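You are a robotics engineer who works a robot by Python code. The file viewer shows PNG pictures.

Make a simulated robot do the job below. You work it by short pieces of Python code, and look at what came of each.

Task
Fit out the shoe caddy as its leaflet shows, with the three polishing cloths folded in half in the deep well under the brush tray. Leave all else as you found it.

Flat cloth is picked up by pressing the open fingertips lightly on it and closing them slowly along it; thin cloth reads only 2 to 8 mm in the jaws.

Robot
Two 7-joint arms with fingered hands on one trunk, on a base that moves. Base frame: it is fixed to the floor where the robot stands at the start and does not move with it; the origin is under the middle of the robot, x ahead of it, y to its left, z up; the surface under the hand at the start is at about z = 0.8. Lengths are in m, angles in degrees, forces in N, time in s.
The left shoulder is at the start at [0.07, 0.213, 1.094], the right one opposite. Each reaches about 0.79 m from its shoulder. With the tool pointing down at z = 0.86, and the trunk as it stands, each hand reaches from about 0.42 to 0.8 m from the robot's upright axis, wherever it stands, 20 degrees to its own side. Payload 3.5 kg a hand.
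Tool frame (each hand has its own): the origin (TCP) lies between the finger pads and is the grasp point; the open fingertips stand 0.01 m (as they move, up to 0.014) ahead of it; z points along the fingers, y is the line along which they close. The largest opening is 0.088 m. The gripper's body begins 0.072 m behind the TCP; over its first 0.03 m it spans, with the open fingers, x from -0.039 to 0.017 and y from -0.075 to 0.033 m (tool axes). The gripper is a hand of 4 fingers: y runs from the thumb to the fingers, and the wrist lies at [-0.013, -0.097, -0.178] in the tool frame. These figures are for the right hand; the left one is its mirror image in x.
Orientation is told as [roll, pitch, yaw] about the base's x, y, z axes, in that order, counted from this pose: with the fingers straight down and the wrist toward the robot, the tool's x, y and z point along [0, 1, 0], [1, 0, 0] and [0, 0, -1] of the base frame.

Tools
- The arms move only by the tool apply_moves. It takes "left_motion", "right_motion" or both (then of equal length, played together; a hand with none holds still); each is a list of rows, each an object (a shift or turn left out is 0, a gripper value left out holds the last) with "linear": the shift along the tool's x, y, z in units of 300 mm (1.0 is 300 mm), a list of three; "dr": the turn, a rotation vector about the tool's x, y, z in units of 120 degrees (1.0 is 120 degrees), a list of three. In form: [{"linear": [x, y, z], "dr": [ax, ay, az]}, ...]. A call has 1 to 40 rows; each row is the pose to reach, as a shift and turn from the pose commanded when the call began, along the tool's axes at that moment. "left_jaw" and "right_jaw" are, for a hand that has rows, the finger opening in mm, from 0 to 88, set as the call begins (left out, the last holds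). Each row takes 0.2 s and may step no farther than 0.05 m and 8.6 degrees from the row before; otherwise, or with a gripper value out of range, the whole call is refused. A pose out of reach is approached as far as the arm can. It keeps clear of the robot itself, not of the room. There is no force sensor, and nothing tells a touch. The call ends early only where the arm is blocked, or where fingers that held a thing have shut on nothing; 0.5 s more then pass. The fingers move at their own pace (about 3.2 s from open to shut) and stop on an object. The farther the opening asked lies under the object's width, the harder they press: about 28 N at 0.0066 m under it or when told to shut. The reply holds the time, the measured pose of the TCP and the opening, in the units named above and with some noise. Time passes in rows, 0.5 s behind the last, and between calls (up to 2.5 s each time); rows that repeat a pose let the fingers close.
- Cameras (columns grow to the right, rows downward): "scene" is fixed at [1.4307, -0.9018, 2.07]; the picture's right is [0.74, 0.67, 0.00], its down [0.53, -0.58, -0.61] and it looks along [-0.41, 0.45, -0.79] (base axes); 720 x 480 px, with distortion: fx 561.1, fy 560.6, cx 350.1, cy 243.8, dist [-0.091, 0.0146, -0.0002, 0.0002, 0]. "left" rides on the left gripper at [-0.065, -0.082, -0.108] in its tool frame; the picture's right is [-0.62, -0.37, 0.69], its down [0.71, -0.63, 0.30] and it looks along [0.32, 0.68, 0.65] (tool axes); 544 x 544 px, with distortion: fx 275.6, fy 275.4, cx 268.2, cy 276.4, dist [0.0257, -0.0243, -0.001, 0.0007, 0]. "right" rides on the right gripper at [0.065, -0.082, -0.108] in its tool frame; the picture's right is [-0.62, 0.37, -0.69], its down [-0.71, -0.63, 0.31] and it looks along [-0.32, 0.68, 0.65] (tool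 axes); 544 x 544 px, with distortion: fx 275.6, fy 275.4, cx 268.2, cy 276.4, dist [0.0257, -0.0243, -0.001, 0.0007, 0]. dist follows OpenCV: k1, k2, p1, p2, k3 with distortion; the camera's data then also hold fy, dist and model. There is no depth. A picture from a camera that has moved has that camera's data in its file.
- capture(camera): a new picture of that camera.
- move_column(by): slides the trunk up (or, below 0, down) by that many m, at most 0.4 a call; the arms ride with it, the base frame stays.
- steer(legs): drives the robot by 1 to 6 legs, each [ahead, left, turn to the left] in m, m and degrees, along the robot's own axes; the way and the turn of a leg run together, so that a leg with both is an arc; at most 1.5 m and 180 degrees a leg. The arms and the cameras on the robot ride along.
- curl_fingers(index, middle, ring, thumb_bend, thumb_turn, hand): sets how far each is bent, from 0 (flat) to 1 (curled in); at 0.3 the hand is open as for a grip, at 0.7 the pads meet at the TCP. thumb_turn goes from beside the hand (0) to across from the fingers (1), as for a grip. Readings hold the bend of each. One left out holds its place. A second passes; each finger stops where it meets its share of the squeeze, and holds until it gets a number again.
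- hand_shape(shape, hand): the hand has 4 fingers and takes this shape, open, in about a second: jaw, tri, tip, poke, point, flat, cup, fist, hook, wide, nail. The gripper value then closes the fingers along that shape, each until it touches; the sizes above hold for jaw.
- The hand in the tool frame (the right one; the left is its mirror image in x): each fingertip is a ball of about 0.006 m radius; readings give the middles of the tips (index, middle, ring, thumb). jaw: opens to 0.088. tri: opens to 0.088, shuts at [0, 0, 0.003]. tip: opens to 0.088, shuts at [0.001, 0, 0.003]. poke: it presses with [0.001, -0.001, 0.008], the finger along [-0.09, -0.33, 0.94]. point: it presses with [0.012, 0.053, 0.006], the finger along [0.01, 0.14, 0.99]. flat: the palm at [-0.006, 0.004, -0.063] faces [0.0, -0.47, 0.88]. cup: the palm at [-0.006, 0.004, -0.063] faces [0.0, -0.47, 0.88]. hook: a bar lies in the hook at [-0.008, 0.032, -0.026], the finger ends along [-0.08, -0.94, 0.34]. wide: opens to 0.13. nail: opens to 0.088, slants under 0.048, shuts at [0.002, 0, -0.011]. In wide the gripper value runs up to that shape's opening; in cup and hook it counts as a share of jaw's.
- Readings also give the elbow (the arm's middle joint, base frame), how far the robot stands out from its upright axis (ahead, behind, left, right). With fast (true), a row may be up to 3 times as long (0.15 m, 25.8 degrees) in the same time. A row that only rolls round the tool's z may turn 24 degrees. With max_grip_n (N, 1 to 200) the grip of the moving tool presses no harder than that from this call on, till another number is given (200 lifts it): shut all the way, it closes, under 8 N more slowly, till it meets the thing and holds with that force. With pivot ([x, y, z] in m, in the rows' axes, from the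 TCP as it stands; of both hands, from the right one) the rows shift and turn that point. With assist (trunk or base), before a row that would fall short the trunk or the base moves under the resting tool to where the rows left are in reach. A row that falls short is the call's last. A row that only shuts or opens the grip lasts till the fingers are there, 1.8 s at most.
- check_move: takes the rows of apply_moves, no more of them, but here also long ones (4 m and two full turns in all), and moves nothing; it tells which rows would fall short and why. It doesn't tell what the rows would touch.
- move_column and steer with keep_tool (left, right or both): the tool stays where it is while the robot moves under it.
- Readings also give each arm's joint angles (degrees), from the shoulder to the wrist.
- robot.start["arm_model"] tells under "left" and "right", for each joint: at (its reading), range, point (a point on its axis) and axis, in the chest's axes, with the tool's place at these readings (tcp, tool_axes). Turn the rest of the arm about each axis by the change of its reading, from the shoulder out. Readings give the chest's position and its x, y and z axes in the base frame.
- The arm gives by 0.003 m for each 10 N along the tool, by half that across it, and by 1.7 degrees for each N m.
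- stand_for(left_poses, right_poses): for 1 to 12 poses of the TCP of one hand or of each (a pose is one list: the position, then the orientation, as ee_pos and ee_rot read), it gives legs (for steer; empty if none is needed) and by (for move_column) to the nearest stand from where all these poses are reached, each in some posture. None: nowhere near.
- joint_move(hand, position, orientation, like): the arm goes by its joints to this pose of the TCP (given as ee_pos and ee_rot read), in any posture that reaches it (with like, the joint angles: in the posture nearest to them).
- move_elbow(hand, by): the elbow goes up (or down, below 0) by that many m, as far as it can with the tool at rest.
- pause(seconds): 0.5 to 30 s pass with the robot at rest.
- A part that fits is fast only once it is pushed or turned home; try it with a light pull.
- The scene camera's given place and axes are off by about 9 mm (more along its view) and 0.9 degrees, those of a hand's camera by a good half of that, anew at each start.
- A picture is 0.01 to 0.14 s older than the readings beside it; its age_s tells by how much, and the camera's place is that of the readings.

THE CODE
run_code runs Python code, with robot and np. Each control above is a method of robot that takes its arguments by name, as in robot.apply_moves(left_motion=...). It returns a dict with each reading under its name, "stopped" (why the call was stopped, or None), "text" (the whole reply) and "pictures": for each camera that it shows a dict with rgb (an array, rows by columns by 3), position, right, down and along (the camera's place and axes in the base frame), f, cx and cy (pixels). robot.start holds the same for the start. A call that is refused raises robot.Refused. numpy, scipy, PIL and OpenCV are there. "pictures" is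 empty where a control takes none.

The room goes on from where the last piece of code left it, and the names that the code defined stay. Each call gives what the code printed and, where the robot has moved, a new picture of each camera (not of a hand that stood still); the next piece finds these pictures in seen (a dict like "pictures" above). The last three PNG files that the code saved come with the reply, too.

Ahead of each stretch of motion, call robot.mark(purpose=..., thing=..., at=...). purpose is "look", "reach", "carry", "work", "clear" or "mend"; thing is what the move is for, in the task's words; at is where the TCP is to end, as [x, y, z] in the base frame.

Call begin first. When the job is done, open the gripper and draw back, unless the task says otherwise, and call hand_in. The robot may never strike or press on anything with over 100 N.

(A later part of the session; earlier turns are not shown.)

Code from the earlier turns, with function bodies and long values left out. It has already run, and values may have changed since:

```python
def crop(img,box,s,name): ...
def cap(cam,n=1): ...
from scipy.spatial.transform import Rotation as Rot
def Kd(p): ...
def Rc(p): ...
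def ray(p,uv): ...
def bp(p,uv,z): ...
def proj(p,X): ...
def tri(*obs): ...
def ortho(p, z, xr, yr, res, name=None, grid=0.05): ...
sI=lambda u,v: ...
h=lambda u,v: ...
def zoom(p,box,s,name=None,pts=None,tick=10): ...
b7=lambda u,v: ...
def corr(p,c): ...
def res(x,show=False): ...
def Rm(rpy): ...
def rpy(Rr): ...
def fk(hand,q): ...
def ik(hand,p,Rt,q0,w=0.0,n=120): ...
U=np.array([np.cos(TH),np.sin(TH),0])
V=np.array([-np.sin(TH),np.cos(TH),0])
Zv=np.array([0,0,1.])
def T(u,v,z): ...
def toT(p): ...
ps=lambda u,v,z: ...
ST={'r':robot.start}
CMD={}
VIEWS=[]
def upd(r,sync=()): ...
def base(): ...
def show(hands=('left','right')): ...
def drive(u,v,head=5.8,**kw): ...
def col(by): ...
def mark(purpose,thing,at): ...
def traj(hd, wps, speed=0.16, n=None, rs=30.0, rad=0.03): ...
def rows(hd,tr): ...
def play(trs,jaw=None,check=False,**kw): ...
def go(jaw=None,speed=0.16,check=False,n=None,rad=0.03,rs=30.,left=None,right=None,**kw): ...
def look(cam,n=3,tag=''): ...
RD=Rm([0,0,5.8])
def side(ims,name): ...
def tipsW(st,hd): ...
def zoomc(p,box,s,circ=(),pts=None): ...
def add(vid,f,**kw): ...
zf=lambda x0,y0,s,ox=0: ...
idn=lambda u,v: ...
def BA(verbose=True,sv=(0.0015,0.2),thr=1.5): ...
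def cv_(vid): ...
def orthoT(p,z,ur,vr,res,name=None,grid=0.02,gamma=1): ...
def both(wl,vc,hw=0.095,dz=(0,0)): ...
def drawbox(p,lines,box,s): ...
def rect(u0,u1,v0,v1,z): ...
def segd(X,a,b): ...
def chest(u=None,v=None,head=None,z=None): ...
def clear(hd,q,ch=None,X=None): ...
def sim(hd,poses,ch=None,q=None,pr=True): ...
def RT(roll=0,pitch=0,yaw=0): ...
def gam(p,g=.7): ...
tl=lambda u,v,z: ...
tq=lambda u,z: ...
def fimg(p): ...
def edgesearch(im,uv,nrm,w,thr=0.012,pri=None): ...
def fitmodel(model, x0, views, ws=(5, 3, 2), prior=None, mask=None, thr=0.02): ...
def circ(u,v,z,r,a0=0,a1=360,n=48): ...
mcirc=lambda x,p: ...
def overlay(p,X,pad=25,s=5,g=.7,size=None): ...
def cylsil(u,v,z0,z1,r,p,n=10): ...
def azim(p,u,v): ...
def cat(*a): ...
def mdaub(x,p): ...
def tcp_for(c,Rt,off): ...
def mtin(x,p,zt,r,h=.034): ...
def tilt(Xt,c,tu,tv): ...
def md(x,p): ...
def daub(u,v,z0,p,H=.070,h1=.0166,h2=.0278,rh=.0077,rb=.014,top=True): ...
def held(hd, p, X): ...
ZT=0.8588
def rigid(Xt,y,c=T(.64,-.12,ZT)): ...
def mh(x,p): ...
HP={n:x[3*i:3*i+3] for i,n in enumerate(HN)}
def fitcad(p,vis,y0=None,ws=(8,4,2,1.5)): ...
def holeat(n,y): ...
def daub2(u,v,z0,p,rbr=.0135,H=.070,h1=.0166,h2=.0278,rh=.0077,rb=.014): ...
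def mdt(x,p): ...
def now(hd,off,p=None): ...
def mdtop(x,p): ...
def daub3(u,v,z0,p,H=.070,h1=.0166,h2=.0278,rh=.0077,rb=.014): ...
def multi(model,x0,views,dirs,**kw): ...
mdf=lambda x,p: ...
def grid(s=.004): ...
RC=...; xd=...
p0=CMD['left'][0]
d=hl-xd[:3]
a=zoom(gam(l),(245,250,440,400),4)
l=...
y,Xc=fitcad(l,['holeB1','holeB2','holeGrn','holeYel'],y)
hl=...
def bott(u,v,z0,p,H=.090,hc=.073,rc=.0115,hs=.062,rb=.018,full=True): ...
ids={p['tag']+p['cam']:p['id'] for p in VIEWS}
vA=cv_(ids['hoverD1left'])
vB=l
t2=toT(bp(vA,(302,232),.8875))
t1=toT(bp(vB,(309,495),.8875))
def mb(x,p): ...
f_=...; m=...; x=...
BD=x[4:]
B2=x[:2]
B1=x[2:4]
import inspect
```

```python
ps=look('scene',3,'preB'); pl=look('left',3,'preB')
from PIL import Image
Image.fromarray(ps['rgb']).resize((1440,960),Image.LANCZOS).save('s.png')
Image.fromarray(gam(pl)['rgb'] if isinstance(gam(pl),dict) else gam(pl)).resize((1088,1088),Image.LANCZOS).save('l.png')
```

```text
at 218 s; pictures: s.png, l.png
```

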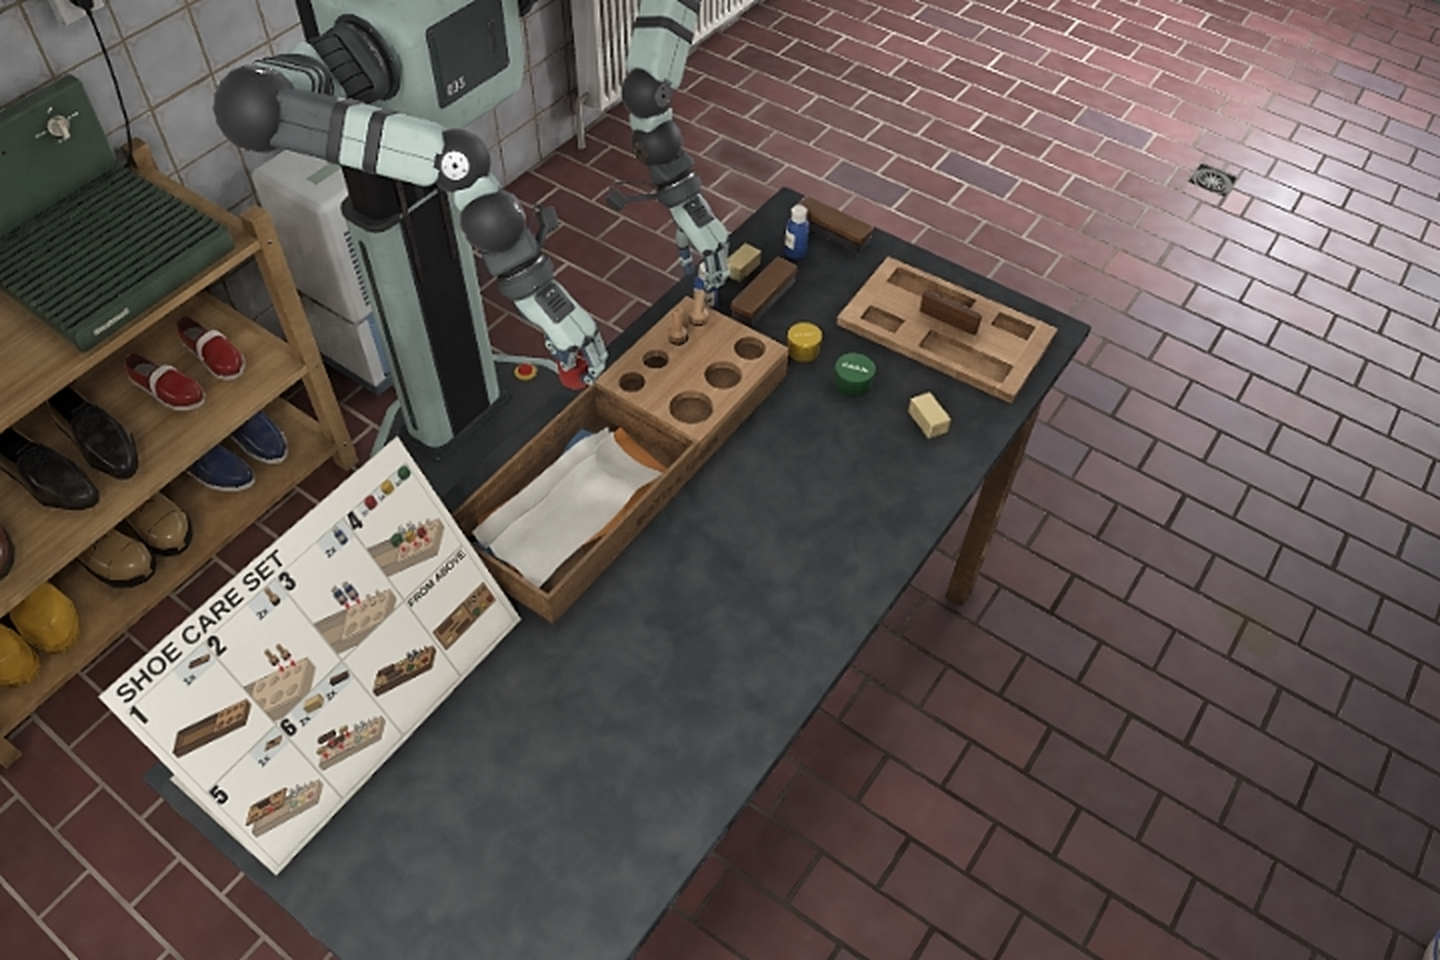

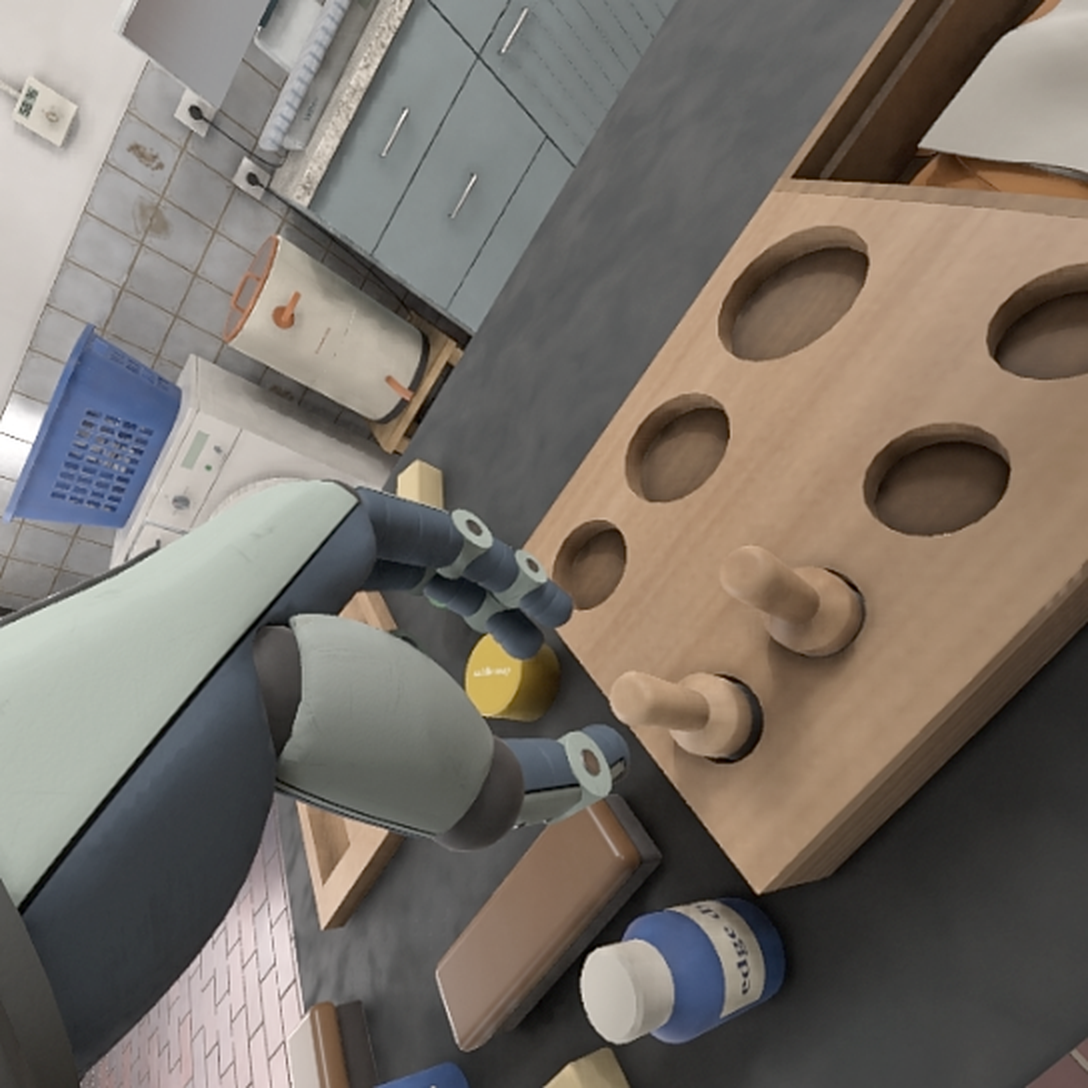

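```python
mb=lambda x,p: bott(x[0],x[1],x[2],p,H=BD[0],hc=BD[1],rc=BD[2],rb=BD[3])
xb,m_,f_=multi(mb,[B1[0],B1[1],0.7985],[pl],[np.array([a_,b_,0]) for a_ in(-.002,0,.002) for b_ in(-.002,0,.002)],ws=(4,2,1.5),prior=[.01,.01,.001])
print(xb,m_,f_)
overlay(pl,mb(xb,pl)[0],size=700).save('o.png')
y,_=fitcad(pl,['holeB1','holeRed','holeYel','holeGrn'],y)
for n_ in HP: print(n_,holeat(n_,y).round(4))
sim('left',[(T(xb[0],xb[1],0.93),RC),(T(xb[0],xb[1],0.884),RC),(T(xb[0],xb[1],1.02),RC),(T(.5975,-.206,1.02),RT(0,0,-20)),(T(.5975,-.206,.93),RT(0,0,-20)),(T(B2[0],B2[1],1.0),RT(0,0,0)),(T(B2[0],B2[1],.884),RT(0,0,0)),(T(.597,-.15,1.02),RT(0,0,-15))])
```

```text
[0.5532 0.0354 0.7987] 0.20415021994090793 0.974025974025974
caddy [-0.0001  0.0015  0.0028 -0.0016 -0.0004  0.0009] 0.2 0.99
holeD1 [ 0.5958 -0.0432  0.8614]
holeD2 [ 0.5964 -0.0935  0.8615]
holeB1 [ 0.5969 -0.1489  0.8616]
holeB2 [ 0.5975 -0.2063  0.8617]
holeRed [ 0.6949 -0.0462  0.8615]
holeYel [ 0.6955 -0.1147  0.8616]
holeGrn [ 0.6961 -0.1934  0.8617]
left [0.553 0.035 0.93 ] e 0.0 [117.  20.  38. 122.  37.  34.  -8.] elb [0.42 0.22 1.34] clr [0.782 0.625 0.61  0.592 0.586]
left [0.553 0.035 0.884] e 0.0 [110.  18.  36. 117.  32.  39. -12.] elb [0.44 0.21 1.31] clr [0.774 0.62  0.608 0.595 0.588]
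left [0.553 0.035 1.02 ] e 0.0 [132.  23.  43. 127.  44.  21.  -4.] elb [0.38 0.23 1.41] clr [0.786 0.647 0.622 0.592 0.582]
left [ 0.598 -0.206  1.02 ] e 0.0 [121. -14.  55.  85.  44.   3.  -7.] elb [0.41 0.04 1.36] clr [0.656 0.441 0.403 0.358 0.341]
left [ 0.598 -0.206  0.93 ] e 0.0 [109. -18.  48.  81.  39.  12.  -7.] elb [0.42 0.02 1.3 ] clr [0.614 0.41  0.384 0.357 0.342]
left [0.589 0.239 1.   ] e 0.0 [142.  50.  16. 116.  28.  14. -39.] elb [0.3  0.35 1.37] clr [0.786 0.825 0.801 0.786 0.785]
left [0.589 0.239 0.884] e 0.0 [117.  49.  18. 108.  12.  24. -45.] elb [0.35 0.35 1.3 ] clr [0.786 0.818 0.793 0.788 0.787]
left [ 0.597 -0.15   1.02 ] e 0.0 [122.  -6.  55.  95.  47.   8.  -3.] elb [0.41 0.08 1.37] clr [0.696 0.482 0.449 0.41  0.397]
at 218 s; pictures: o.png
```

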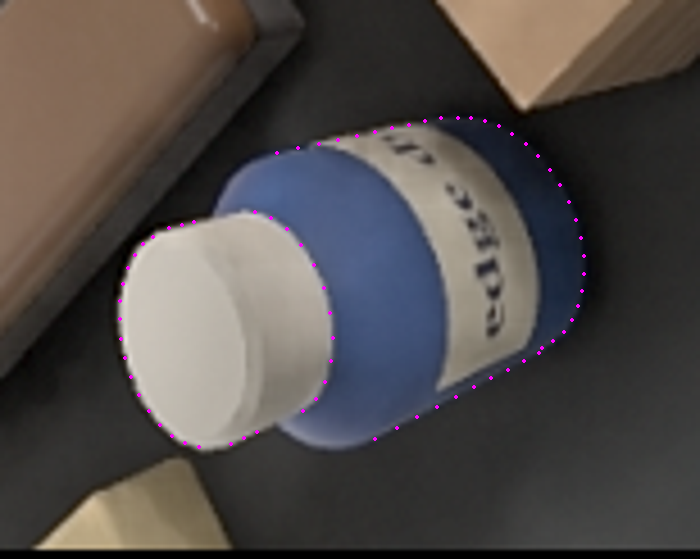

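```python
g=T(xb[0],xb[1],0.8845)
mark('reach','bottle',g)
r=go(left=[(T(xb[0],xb[1],0.945),RC),(g,RC)],jaw=46,speed=0.14,rad=0.025)
show(['left'])
p1=look('left',3,'preB1')
xb1,m_,f_=multi(mb,xb,[p1],[np.array([a_,b_,0]) for a_ in(-.0015,0,.0015) for b_ in(-.0015,0,.0015)],ws=(4,2,1.5),prior=[.01,.01,.001])
print(xb1,m_,f_, held('left',p1,T(xb1[0],xb1[1],xb1[2]+.082)).round(4))
overlay(p1,mb(xb1,p1)[0],size=700,pad=50).save('o.png')
```

```text
t 219.4 stopped None base [ 0.0905 -0.079 ] 5.7 chest z 1.2327
left T [0.5536 0.0353 0.8846] rot [-0.1, 0.0, -2.0] err [ 0.0004 -0.      0.0001] w 0.0454 elb [0.434 0.212 1.307] q [109.8, 18.5, 35.7, 117.7, 32.5, 39.1, -11.6]
   tips [[-0.0066, 0.0275, 0.0036], [0.0075, 0.0297, 0.0031], [0.0207, -0.0064, -0.0468], [-0.0005, -0.03, 0.0031]]
[0.5525 0.0353 0.7974] 0.16269532197213682 0.9736842105263158 [-0.0002 -0.0011  0.0052]
at 219 s; pictures: scene, left, o.png
```

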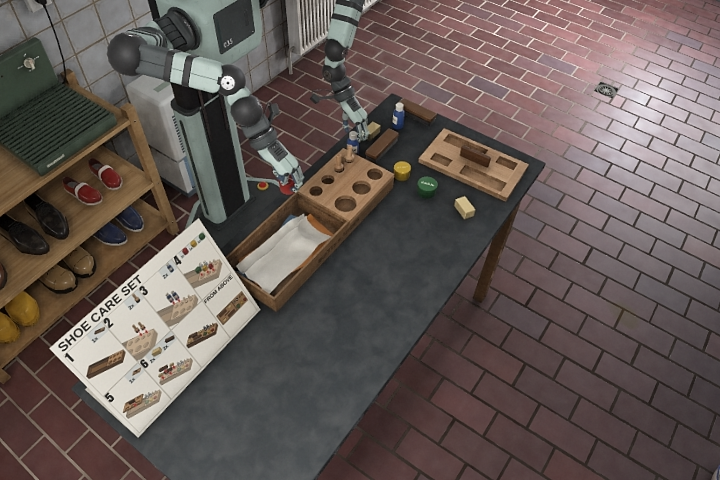

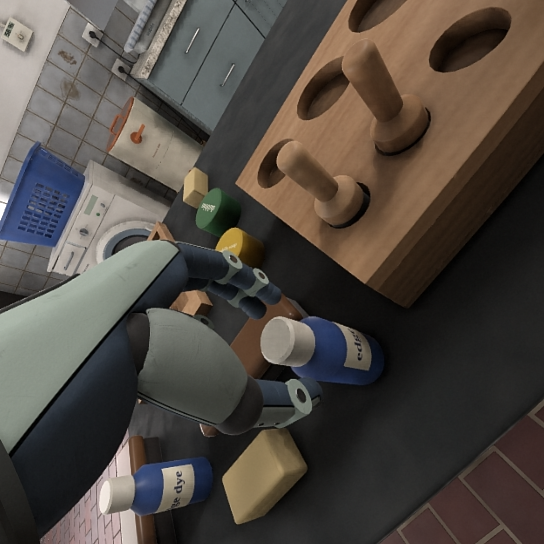

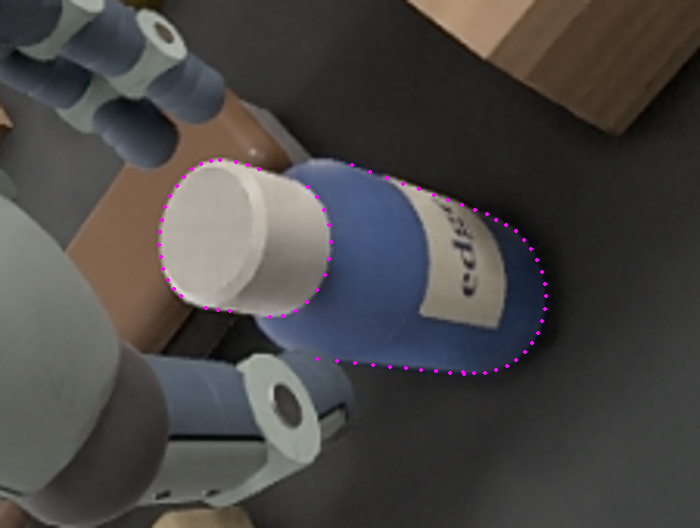

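```python
r=go(left=[(g,RC)],jaw=0,n=2,max_grip_n=10)
show(['left'])
p2=look('left',3,'gripB1')
mbt=lambda x,p: tilt(bott(x[0],x[1],x[2],p,H=BD[0],hc=BD[1],rc=BD[2],rb=BD[3]),T(x[0],x[1],x[2]),x[3],x[4])
xg,m_,f_=multi(mbt,[*xb1,0,0],[p2],[np.array([a_,b_,0,0,0]) for a_ in(-.001,0,.001) for b_ in(-.001,0,.001)],ws=(4,2,1.5),prior=[.01,.01,.001,.02,.02])
print(xg,m_,f_)
overlay(p2,mbt(xg,p2)[0],size=700,pad=50).save('o.png')
```

```text
t 221.7 stopped None base [ 0.0905 -0.0789] 5.7 chest z 1.2327
left T [0.5533 0.0349 0.8846] rot [-0.1, -0.1, -2.1] err [ 0.     -0.0005  0.0001] w 0.0146 elb [0.434 0.211 1.307] q [109.8, 18.4, 35.8, 117.7, 32.5, 39.1, -11.6]
   tips [[-0.0071, 0.0109, 0.0036], [0.0065, 0.011, 0.0028], [0.0214, -0.0056, -0.0514], [0.0, -0.0183, 0.0019]]
[0.551  0.0355 0.7979 0.0075 0.0001] 0.1980323184903055 0.9473684210526315
at 222 s; pictures: scene, left, o.png
```

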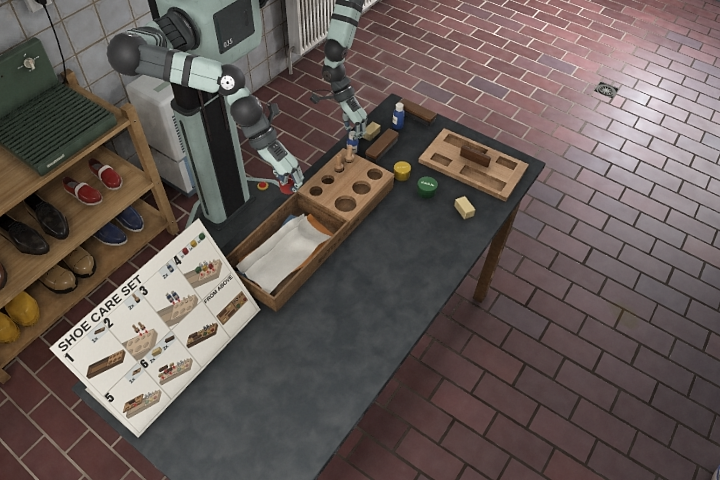

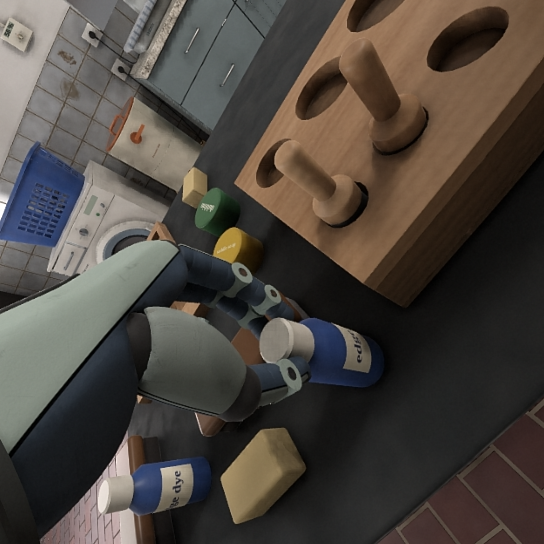

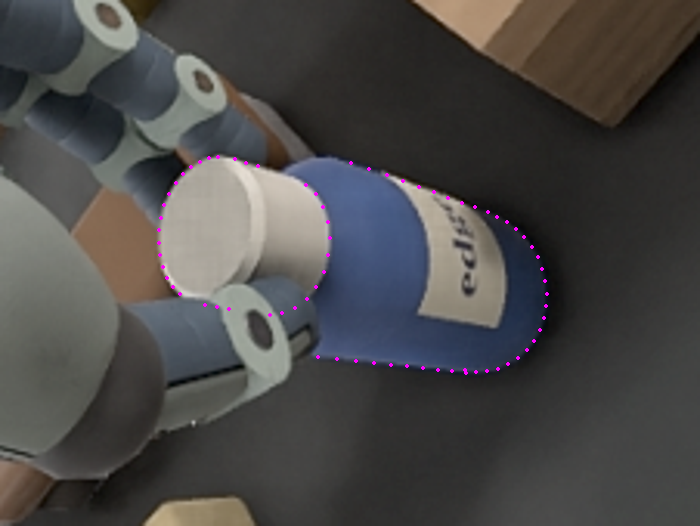

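```python
offB=held('left',p2,T(xg[0],xg[1],xg[2])); print(offB)
RB=RT(0,0,-18)
h=holeat('holeB2',y)
g2=tcp_for(T(h[0],h[1],h[2]+0.014),RB,offB); print(toT(g2))
mark('carry','bottle',g2-0.026*Zv)
r=go(left=[(T(xb[0],xb[1],1.02),RC),(T(toT(g2)[0],toT(g2)[1],1.02),RB),(g2,RB)],speed=0.16,rad=0.04)
show(['left'])
p3=look('left',3,'overB2'); s3=look('scene',3,'overB2')
y,Xc=fitcad(p3,['holeB1','holeRed','holeYel','holeGrn'],y)
b0=now('left',offB,p3); print(b0)
x3,m_,f_=multi(mbt,[*b0,0,0],[p3],[np.array([a_,b_,0,0,0]) for a_ in(-.0015,0,.0015) for b_ in(-.0015,0,.0015)],ws=(4,2,1.5),prior=[.01,.01,.001,.03,.03])
print(x3,m_,f_,'hole',holeat('holeB2',y))
overlay(p3,np.r_[mbt(x3,p3)[0],rigid(circ(*HP['holeB2'][:2],ZT,HP['holeB2'][2]),y)[0]],size=800,pad=40).save('o.png')
```

```text
[ 0.0005 -0.0025  0.0867]
[ 0.5997 -0.2076  0.9624]
t 225.8 stopped None base [ 0.0905 -0.079 ] 5.6 chest z 1.2324
left T [ 0.6    -0.2087  0.9619] rot [-0.1, 0.2, -12.1] err [ 0.0003 -0.0011 -0.0005] w 0.0153 elb [0.421 0.032 1.319] q [111.7, -15.8, 54.1, 81.5, 45.8, 10.4, -7.1]
   tips [[-0.0072, 0.0104, 0.0028], [0.0065, 0.011, 0.0028], [0.0214, -0.0049, -0.0564], [0.0012, -0.0185, 0.0015]]
caddy [ 0.001   0.0028  0.0014 -0.0015 -0.0001  0.0018] 0.19 0.91
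[ 0.5975 -0.2075  0.8752]
[ 0.599  -0.2068  0.8742  0.0077 -0.0065] 0.19154049481770463 0.8985507246376812 hole [ 0.5987 -0.2051  0.8603]
at 226 s; pictures: scene, left, o.png
```

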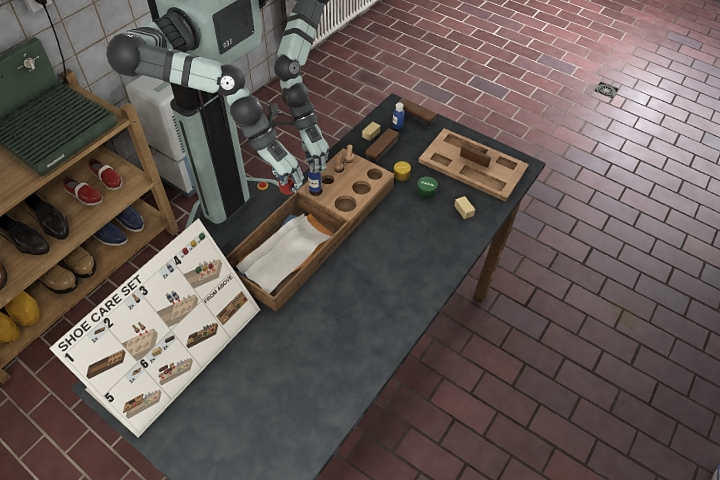

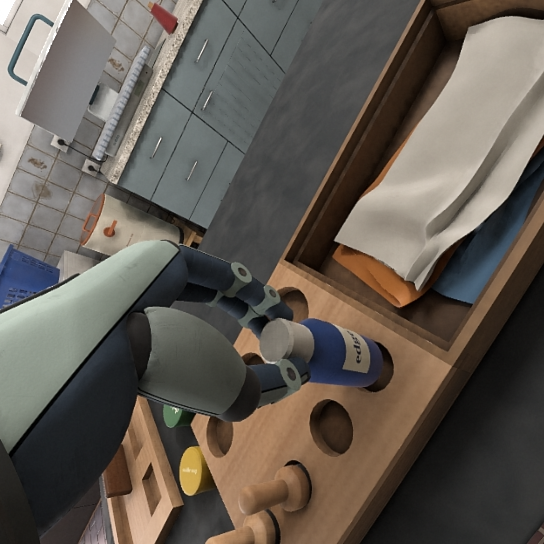

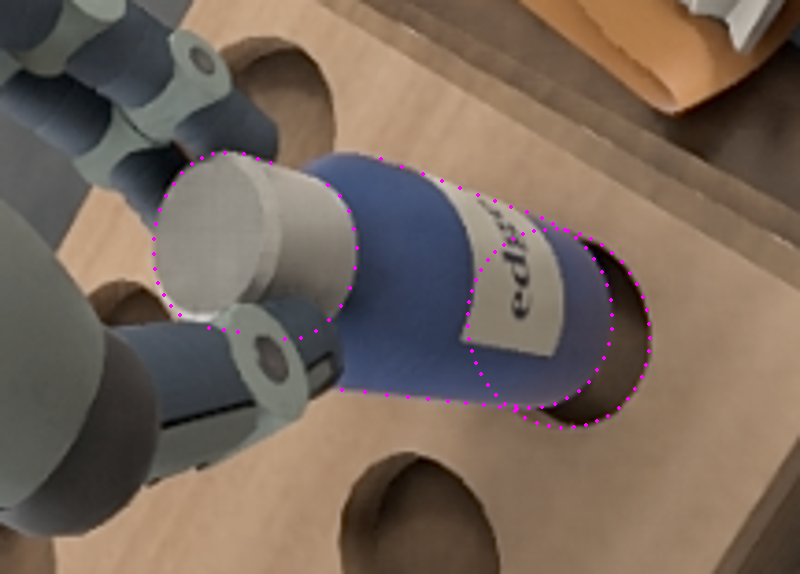

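```python
ysc,Xs=fitcad(s3,['holeB1','holeRed','holeYel','holeGrn'],None,ws=(6,4,3))
xs,m_,f_=multi(mbt,[x3[0],x3[1],x3[2],0,0],[s3],[np.array([a_,b_,0,0,0]) for a_ in(-.003,0,.003) for b_ in(-.003,0,.003)],ws=(4,3),prior=[.01,.01,.0003,.002,.002])
print(xs,m_,f_,holeat('holeB2',ysc))
overlay(s3,np.r_[mbt(xs,s3)[0][::2],rigid(circ(*HP['holeB2'][:2],ZT,HP['holeB2'][2],n=20),ysc)[0]],size=800,pad=12).save('o.png')
```

```text
caddy [-0.0002  0.0001  0.0002  0.      0.0001 -0.0001] 0.16 0.99
[ 0.5979 -0.21    0.8742 -0.      0.    ] 0.23450136047212328 0.863013698630137 [ 0.5974 -0.2077  0.859 ]
at 226 s; pictures: o.png
```

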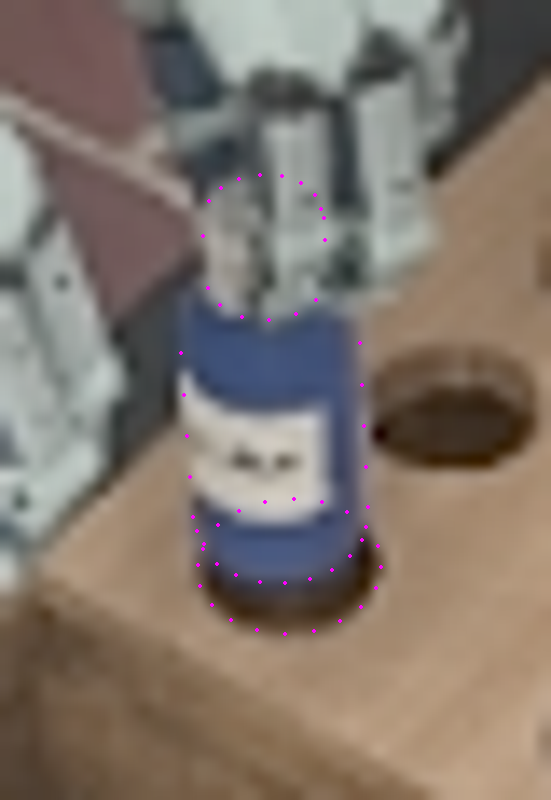

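```python
d=-0.0003*U+0.0015*V
g3=g2+d-0.0245*Zv
mark('carry','bottle',g3)
r=go(left=[(g2+d-0.007*Zv,RB),(g3,RB)],n=5,rad=0.002)
show(['left'])
p4=look('left',3,'inB2')
y,Xc=fitcad(p4,['holeB1','holeRed','holeYel','holeGrn'],y)
print(now('left',offB,p4),holeat('holeB2',y))
zoom(gam(p4),(230,270,420,440),5,'o.png')
```

```text
t 227.3 stopped None base [ 0.0905 -0.0789] 5.7 chest z 1.2324
left T [ 0.5994 -0.2071  0.9376] rot [-0.1, 0.2, -12.1] err [ 0.     -0.0011 -0.0003] w 0.0151 elb [0.424 0.028 1.304] q [108.6, -16.6, 51.8, 80.4, 44.1, 12.5, -7.3]
   tips [[-0.0072, 0.0104, 0.0028], [0.0078, 0.0109, 0.0036], [0.0204, -0.0024, -0.0541], [0.0017, -0.0172, 0.0009]]
caddy [ 0.0006  0.0027  0.0021 -0.0022  0.0001  0.0021] 0.19 0.91
[ 0.5969 -0.206   0.8509] [ 0.5983 -0.2051  0.8611]
at 227 s; pictures: scene, left, o.png
```

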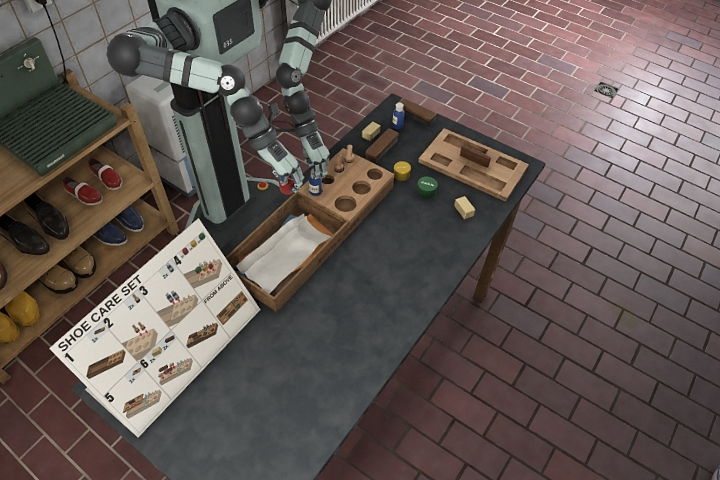

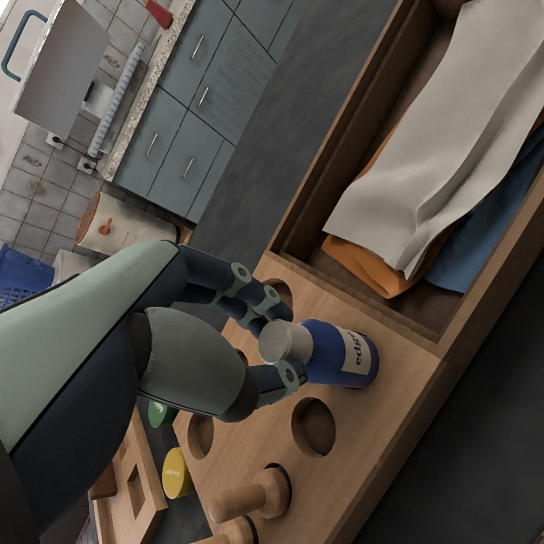

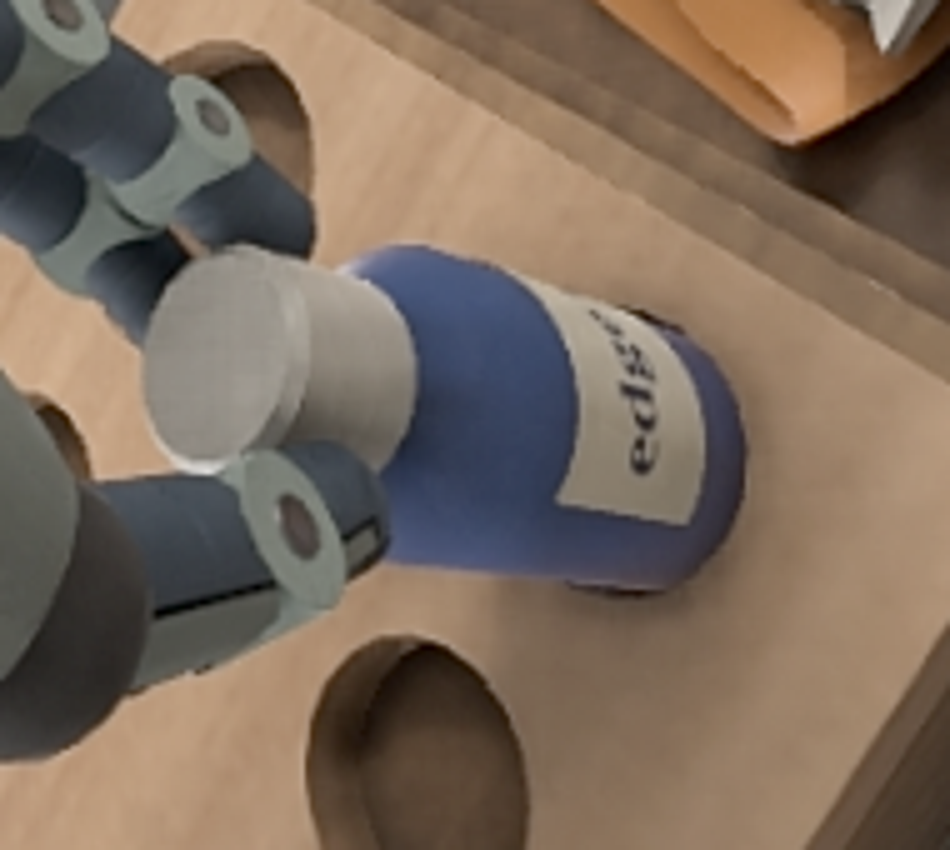

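```python
def holedepth(p,yy,n_):
    c=holeat(n_,yy); a=azim(p,c[0],c[1]); im=fimg(p); out=[]
    ds=np.arange(0.004,0.03,0.0005)
    for dd in ds:
        X=circ(c[0],c[1],c[2]-dd,HP[n_][2],a+150,a+210,15)[0]
        uv=proj(p,X).reshape(-1,2)
        from scipy.ndimage import map_coordinates
        gimg=p['rgb'].astype(float).mean(2)
        out.append(map_coordinates(gimg,[uv[:,1],uv[:,0]],order=1).mean())
    out=np.array(out); gr=np.abs(np.gradient(out)); return ds[gr.argmax()],gr.max().round(1)
for n_ in ['holeB1','holeRed']: print(n_,holedepth(p4,y,n_))
ypl,_=fitcad(pl,['holeB1','holeRed','holeYel','holeGrn'],y)
for n_ in ['holeB1','holeB2','holeRed','holeYel','holeGrn']: print(n_,holedepth(pl,ypl,n_))
```

```text
holeB1 (np.float64(0.013000000000000008), np.float64(1.4))
holeRed (np.float64(0.019500000000000014), np.float64(1.9))
caddy [-0.0001  0.0015  0.0028 -0.0021 -0.0003  0.001 ] 0.21 0.99
holeB1 (np.float64(0.013500000000000009), np.float64(2.7))
holeB2 (np.float64(0.013500000000000009), np.float64(2.4))
holeRed (np.float64(0.021000000000000015), np.float64(1.7))
holeYel (np.float64(0.019500000000000014), np.float64(2.1))
holeGrn (np.float64(0.021000000000000015), np.float64(2.5))
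at 227 s; pictures: none, as the robot has not moved
```

```python
xb2,m_,f_=multi(mb,[B2[0],B2[1],0.7975],[p1],[np.array([a_,b_,0]) for a_ in(-.003,0,.003) for b_ in(-.003,0,.003)],ws=(4,2,1.5),prior=[.01,.01,.0005])
print(xb2,m_,f_)
g4=g3-0.0025*Zv
mark('carry','bottle',g4)
r=go(left=[(g4,RB)],n=1)
mark('clear','bottle',g4+0.04*Zv)
r=go(left=[(g4,RB)],n=2,jaw=44)
show(['left'])
if ST['r']['left_gripper_width' if 'left_gripper_width' in ST['r'] else [k for k in ST['r'] if k.startswith('left') and ('width' in k or 'open' in k)][0]]>0.03:
    t4=toT(g4)
    g=T(xb2[0],xb2[1],0.8845)
    mark('reach','bottle',g)
    r=go(left=[(T(t4[0],t4[1],0.975),RB),(T(xb2[0],xb2[1],0.965),RD),(g,RD)],speed=0.18,rad=0.03)
    show(['left'])
    p1=look('left',3,'preB2'); s1=look('scene',3,'preB2')
    xb1,m_,f_=multi(mb,xb2,[p1],[np.array([a_,b_,0]) for a_ in(-.002,0,.002) for b_ in(-.002,0,.002)],ws=(4,2,1.5),prior=[.01,.01,.001])
    print(xb1,m_,f_, held('left',p1,T(xb1[0],xb1[1],xb1[2]+.082)).round(4))
    overlay(p1,mb(xb1,p1)[0],size=700,pad=50).save('o.png')
```

```text
[0.59   0.2399 0.7975] 0.2412073289613982 0.9459459459459459
t 229.9 stopped None base [ 0.0905 -0.0789] 5.6 chest z 1.232
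left T [ 0.6   -0.207  0.935] rot [-0.1, 0.2, -12.1] err [ 0.0006 -0.0009 -0.0004] w 0.0435 elb [0.428 0.032 1.297] q [107.1, -15.8, 53.4, 79.9, 45.4, 13.7, -9.0]
   tips [[-0.0074, 0.0276, 0.0041], [0.0076, 0.0277, 0.0041], [0.0217, -0.0062, -0.0467], [0.0003, -0.0291, 0.0018]]
t 234.3 stopped None base [ 0.0905 -0.0789] 5.7 chest z 1.233
left T [0.591  0.2399 0.884 ] rot [0.0, 0.0, 6.0] err [ 0.001   0.     -0.0005] w 0.0435 elb [0.337 0.364 1.288] q [114.9, 53.3, 25.0, 108.0, 16.5, 24.8, -48.5]
   tips [[-0.0074, 0.0276, 0.0041], [0.0076, 0.0277, 0.0041], [0.0217, -0.0062, -0.0467], [0.0003, -0.0291, 0.0018]]
[0.5901 0.2396 0.7976] 0.1559876926954015 0.9333333333333333 [-0.0003 -0.0008  0.0044]
at 234 s; pictures: scene, left, o.png
```

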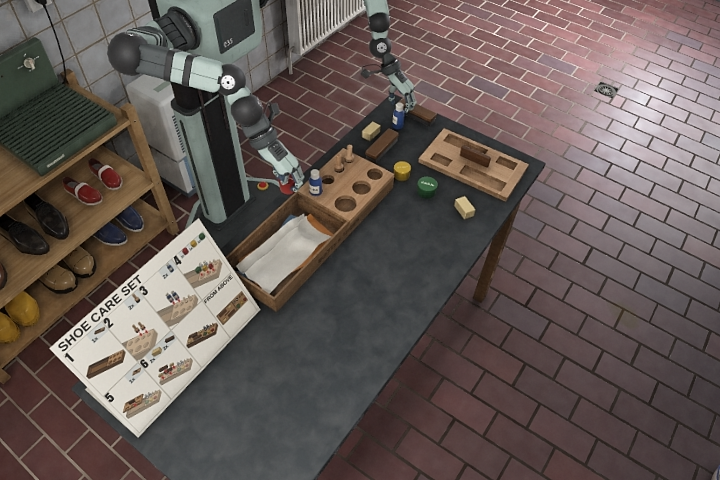

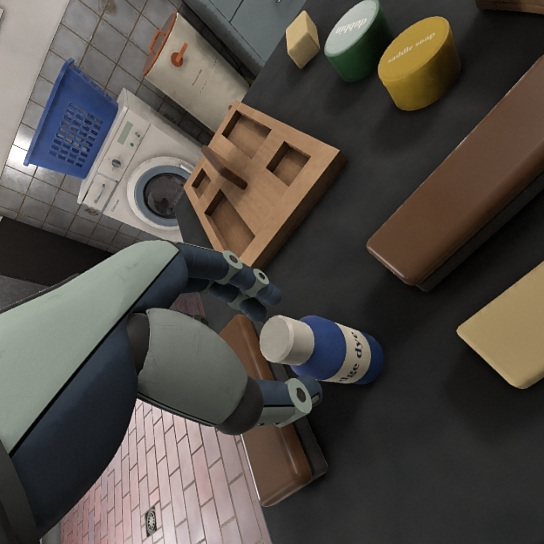

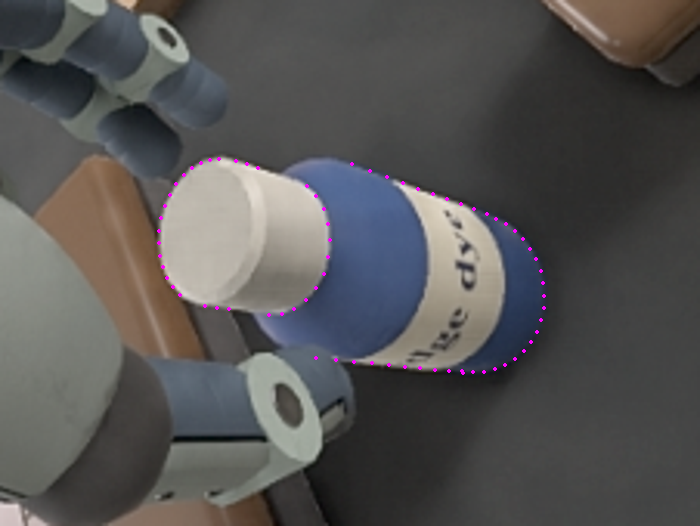

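```python
r=go(left=[(g,RD)],jaw=0,n=2,max_grip_n=10)
show(['left'])
p2=look('left',3,'gripB2')
xg,m_,f_=multi(mbt,[*xb1,0,0],[p2],[np.array([a_,b_,0,0,0]) for a_ in(-.001,0,.001) for b_ in(-.001,0,.001)],ws=(4,2,1.5),prior=[.01,.01,.001,.02,.02])
offB=held('left',p2,T(xg[0],xg[1],xg[2])); print(xg,m_,f_,offB)
wk=[k for k in ST['r'] if k.startswith('left') and ('width' in k or 'open' in k)][0]
if 0.011<ST['r'][wk]<0.022 and f_>0.75:
    RB=RT(0,0,-15)
    h=holeat('holeB1',y)
    g2=tcp_for(T(h[0]-0.001,h[1]+0.0003,h[2]+0.014),RB,offB); print(toT(g2))
    mark('carry','bottle',g2-0.027*Zv)
    r=go(left=[(T(xb1[0],xb1[1],0.99),RD),(T(0.595,0.03,1.025),RC),(T(toT(g2)[0],toT(g2)[1],1.025),RB),(g2,RB)],speed=0.18,rad=0.04)
    show(['left'])
    p3=look('left',3,'overB1'); s3=look('scene',3,'overB1')
    y,Xc=fitcad(p3,['holeRed','holeYel','holeGrn'],y)
    b0=now('left',offB,p3); print(b0)
    x3,m_,f_=multi(mbt,[*b0,0,0],[p3],[np.array([a_,b_,0,0,0]) for a_ in(-.0015,0,.0015) for b_ in(-.0015,0,.0015)],ws=(4,2,1.5),prior=[.01,.01,.001,.03,.03])
    print(x3,m_,f_,'hole',holeat('holeB1',y))
    overlay(p3,np.r_[mbt(x3,p3)[0],rigid(circ(*HP['holeB1'][:2],ZT,HP['holeB1'][2]),y)[0]],size=800,pad=40).save('o.png')
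    xs,m_,f_=multi(mbt,[x3[0],x3[1]-.002,x3[2]-.0015,0,0],[s3],[np.array([a_,b_,0,0,0]) for a_ in(-.003,0,.003) for b_ in(-.003,0,.003)],ws=(4,3),prior=[.01,.01,.0003,.002,.002])
    print(xs,m_,f_,holeat('holeB1',ysc))
    overlay(s3,np.r_[mbt(xs,s3)[0][::2],rigid(circ(*HP['holeB1'][:2],ZT,HP['holeB1'][2],n=20),ysc)[0]],size=700,pad=12).save('o2.png')
```

```text
t 237.4 stopped None base [ 0.0905 -0.0789] 5.7 chest z 1.2329
left T [0.591  0.2398 0.8839] rot [-0.1, 0.0, 6.0] err [ 0.001  -0.0001 -0.0006] w 0.0162 elb [0.337 0.364 1.288] q [114.9, 53.2, 25.0, 108.0, 16.6, 24.8, -48.4]
   tips [[-0.0083, 0.0141, 0.0027], [0.0078, 0.0107, 0.0027], [0.0211, -0.0046, -0.055], [-0.001, -0.0153, 0.0019]]
[ 0.5909  0.2385  0.7977  0.0006 -0.0035] 0.18002965475072308 0.8666666666666667 [-0.0012 -0.0001  0.0862]
[ 0.597  -0.1463  0.9612]
t 242.3 stopped None base [ 0.0905 -0.0789] 5.6 chest z 1.2322
left T [ 0.5974 -0.1474  0.9612] rot [-0.2, -0.1, -9.4] err [ 0.0003 -0.0011 -0.    ] w 0.0156 elb [0.428 0.076 1.337] q [114.7, -6.9, 51.6, 94.3, 44.4, 15.5, -3.8]
   tips [[-0.0083, 0.0141, 0.0027], [0.0077, 0.0107, 0.0027], [0.0208, -0.0035, -0.0552], [-0.001, -0.0153, 0.0019]]
caddy [ 0.0007  0.0024  0.002  -0.0023 -0.0001  0.002 ] 0.16 0.92
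[ 0.597  -0.1489  0.875 ]
[ 0.5957 -0.1516  0.8747  0.0188  0.0276] 0.18662042051595773 0.9324324324324325 hole [ 0.5978 -0.1481  0.8609]
[ 0.5963 -0.1536  0.8732 -0.      0.0001] 0.2147872808601092 0.9444444444444444 [ 0.5968 -0.1503  0.859 ]
at 242 s; pictures: scene, left, o.png, o2.png
```

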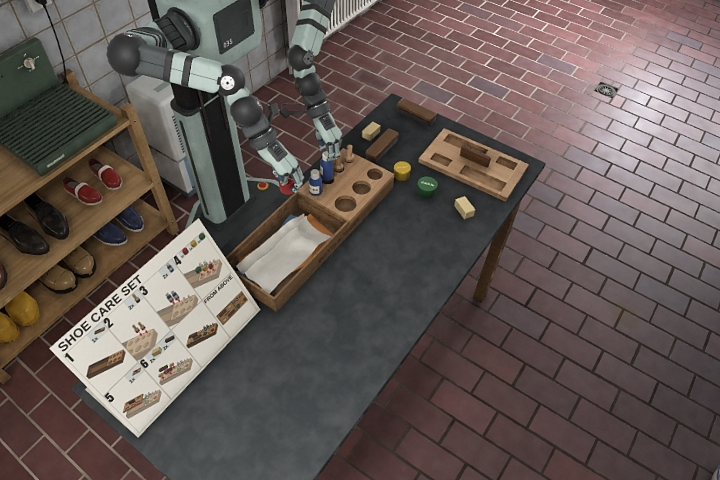

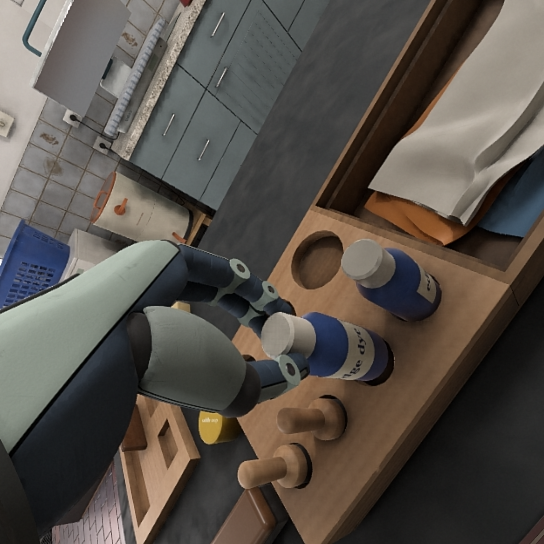

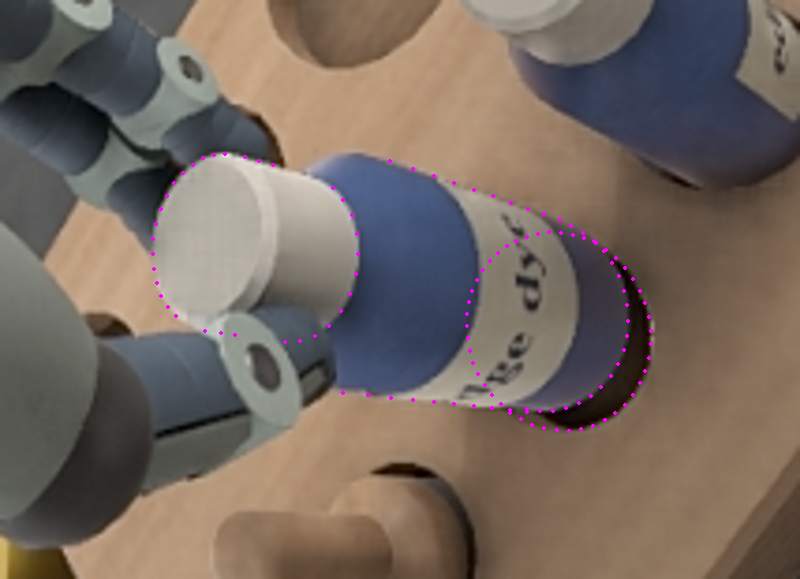

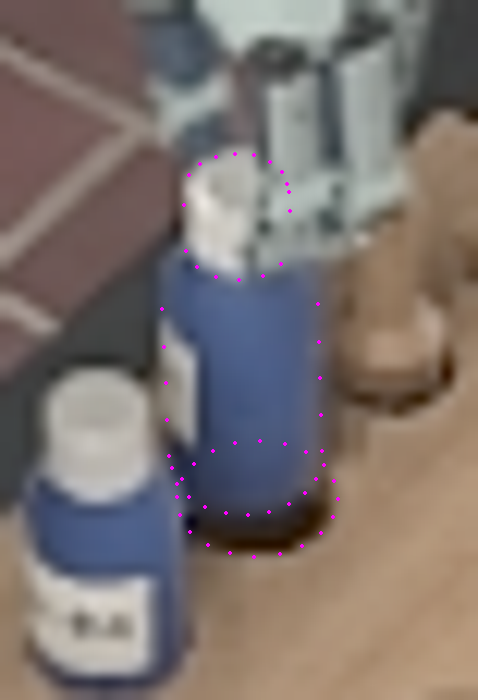

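```python
offB=held('left',p3,T(*x3[:3]))
Rn=Rot.from_rotvec(-(x3[3]*V-x3[4]*U)).as_matrix()@CMD['left'][1]
Rmeas=Rot.from_rotvec(-(x3[3]*V-x3[4]*U)).as_matrix()@Rm(p3['st']['left_ee_rot'])
h=holeat('holeB1',y)
bias=np.array(p3['st']['left_ee_pos'])-CMD['left'][0]; print(bias)
gt=lambda dz: tcp_for(T(h[0],h[1],h[2]+dz),Rmeas,offB)-bias*0.85
g3=gt(-0.0105)
print(toT(gt(0.006)),toT(g3))
mark('carry','bottle',g3)
r=go(left=[(gt(0.008),Rn),(g3,Rn)],n=5,rad=0.002)
show(['left'])
p4=look('left',3,'inB1')
y,Xc=fitcad(p4,['holeRed','holeYel','holeGrn'],y)
print(now('left',offB,p4),holeat('holeB1',y))
zoom(gam(p4),(230,270,420,440),5,'o.png')
```

```text
[ 0.0004 -0.0011 -0.    ]
[ 0.5975 -0.1453  0.9535] [ 0.5975 -0.1453  0.937 ]
t 243.6 stopped None base [ 0.0905 -0.0789] 5.6 chest z 1.2322
left T [ 0.5977 -0.1459  0.9368] rot [1.7, -0.6, -9.5] err [ 0.0002 -0.0005 -0.0002] w 0.0156 elb [0.431 0.065 1.322] q [111.9, -9.4, 49.2, 92.6, 44.2, 18.1, -3.6]
   tips [[-0.0083, 0.0141, 0.0027], [0.0077, 0.0107, 0.0027], [0.0208, -0.0035, -0.0552], [-0.001, -0.0153, 0.0019]]
caddy [ 0.0004  0.002   0.0013 -0.0023 -0.0005  0.0017] 0.2 0.9
[ 0.5976 -0.1474  0.8502] [ 0.5974 -0.1485  0.8602]
at 244 s; pictures: scene, left, o.png
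```

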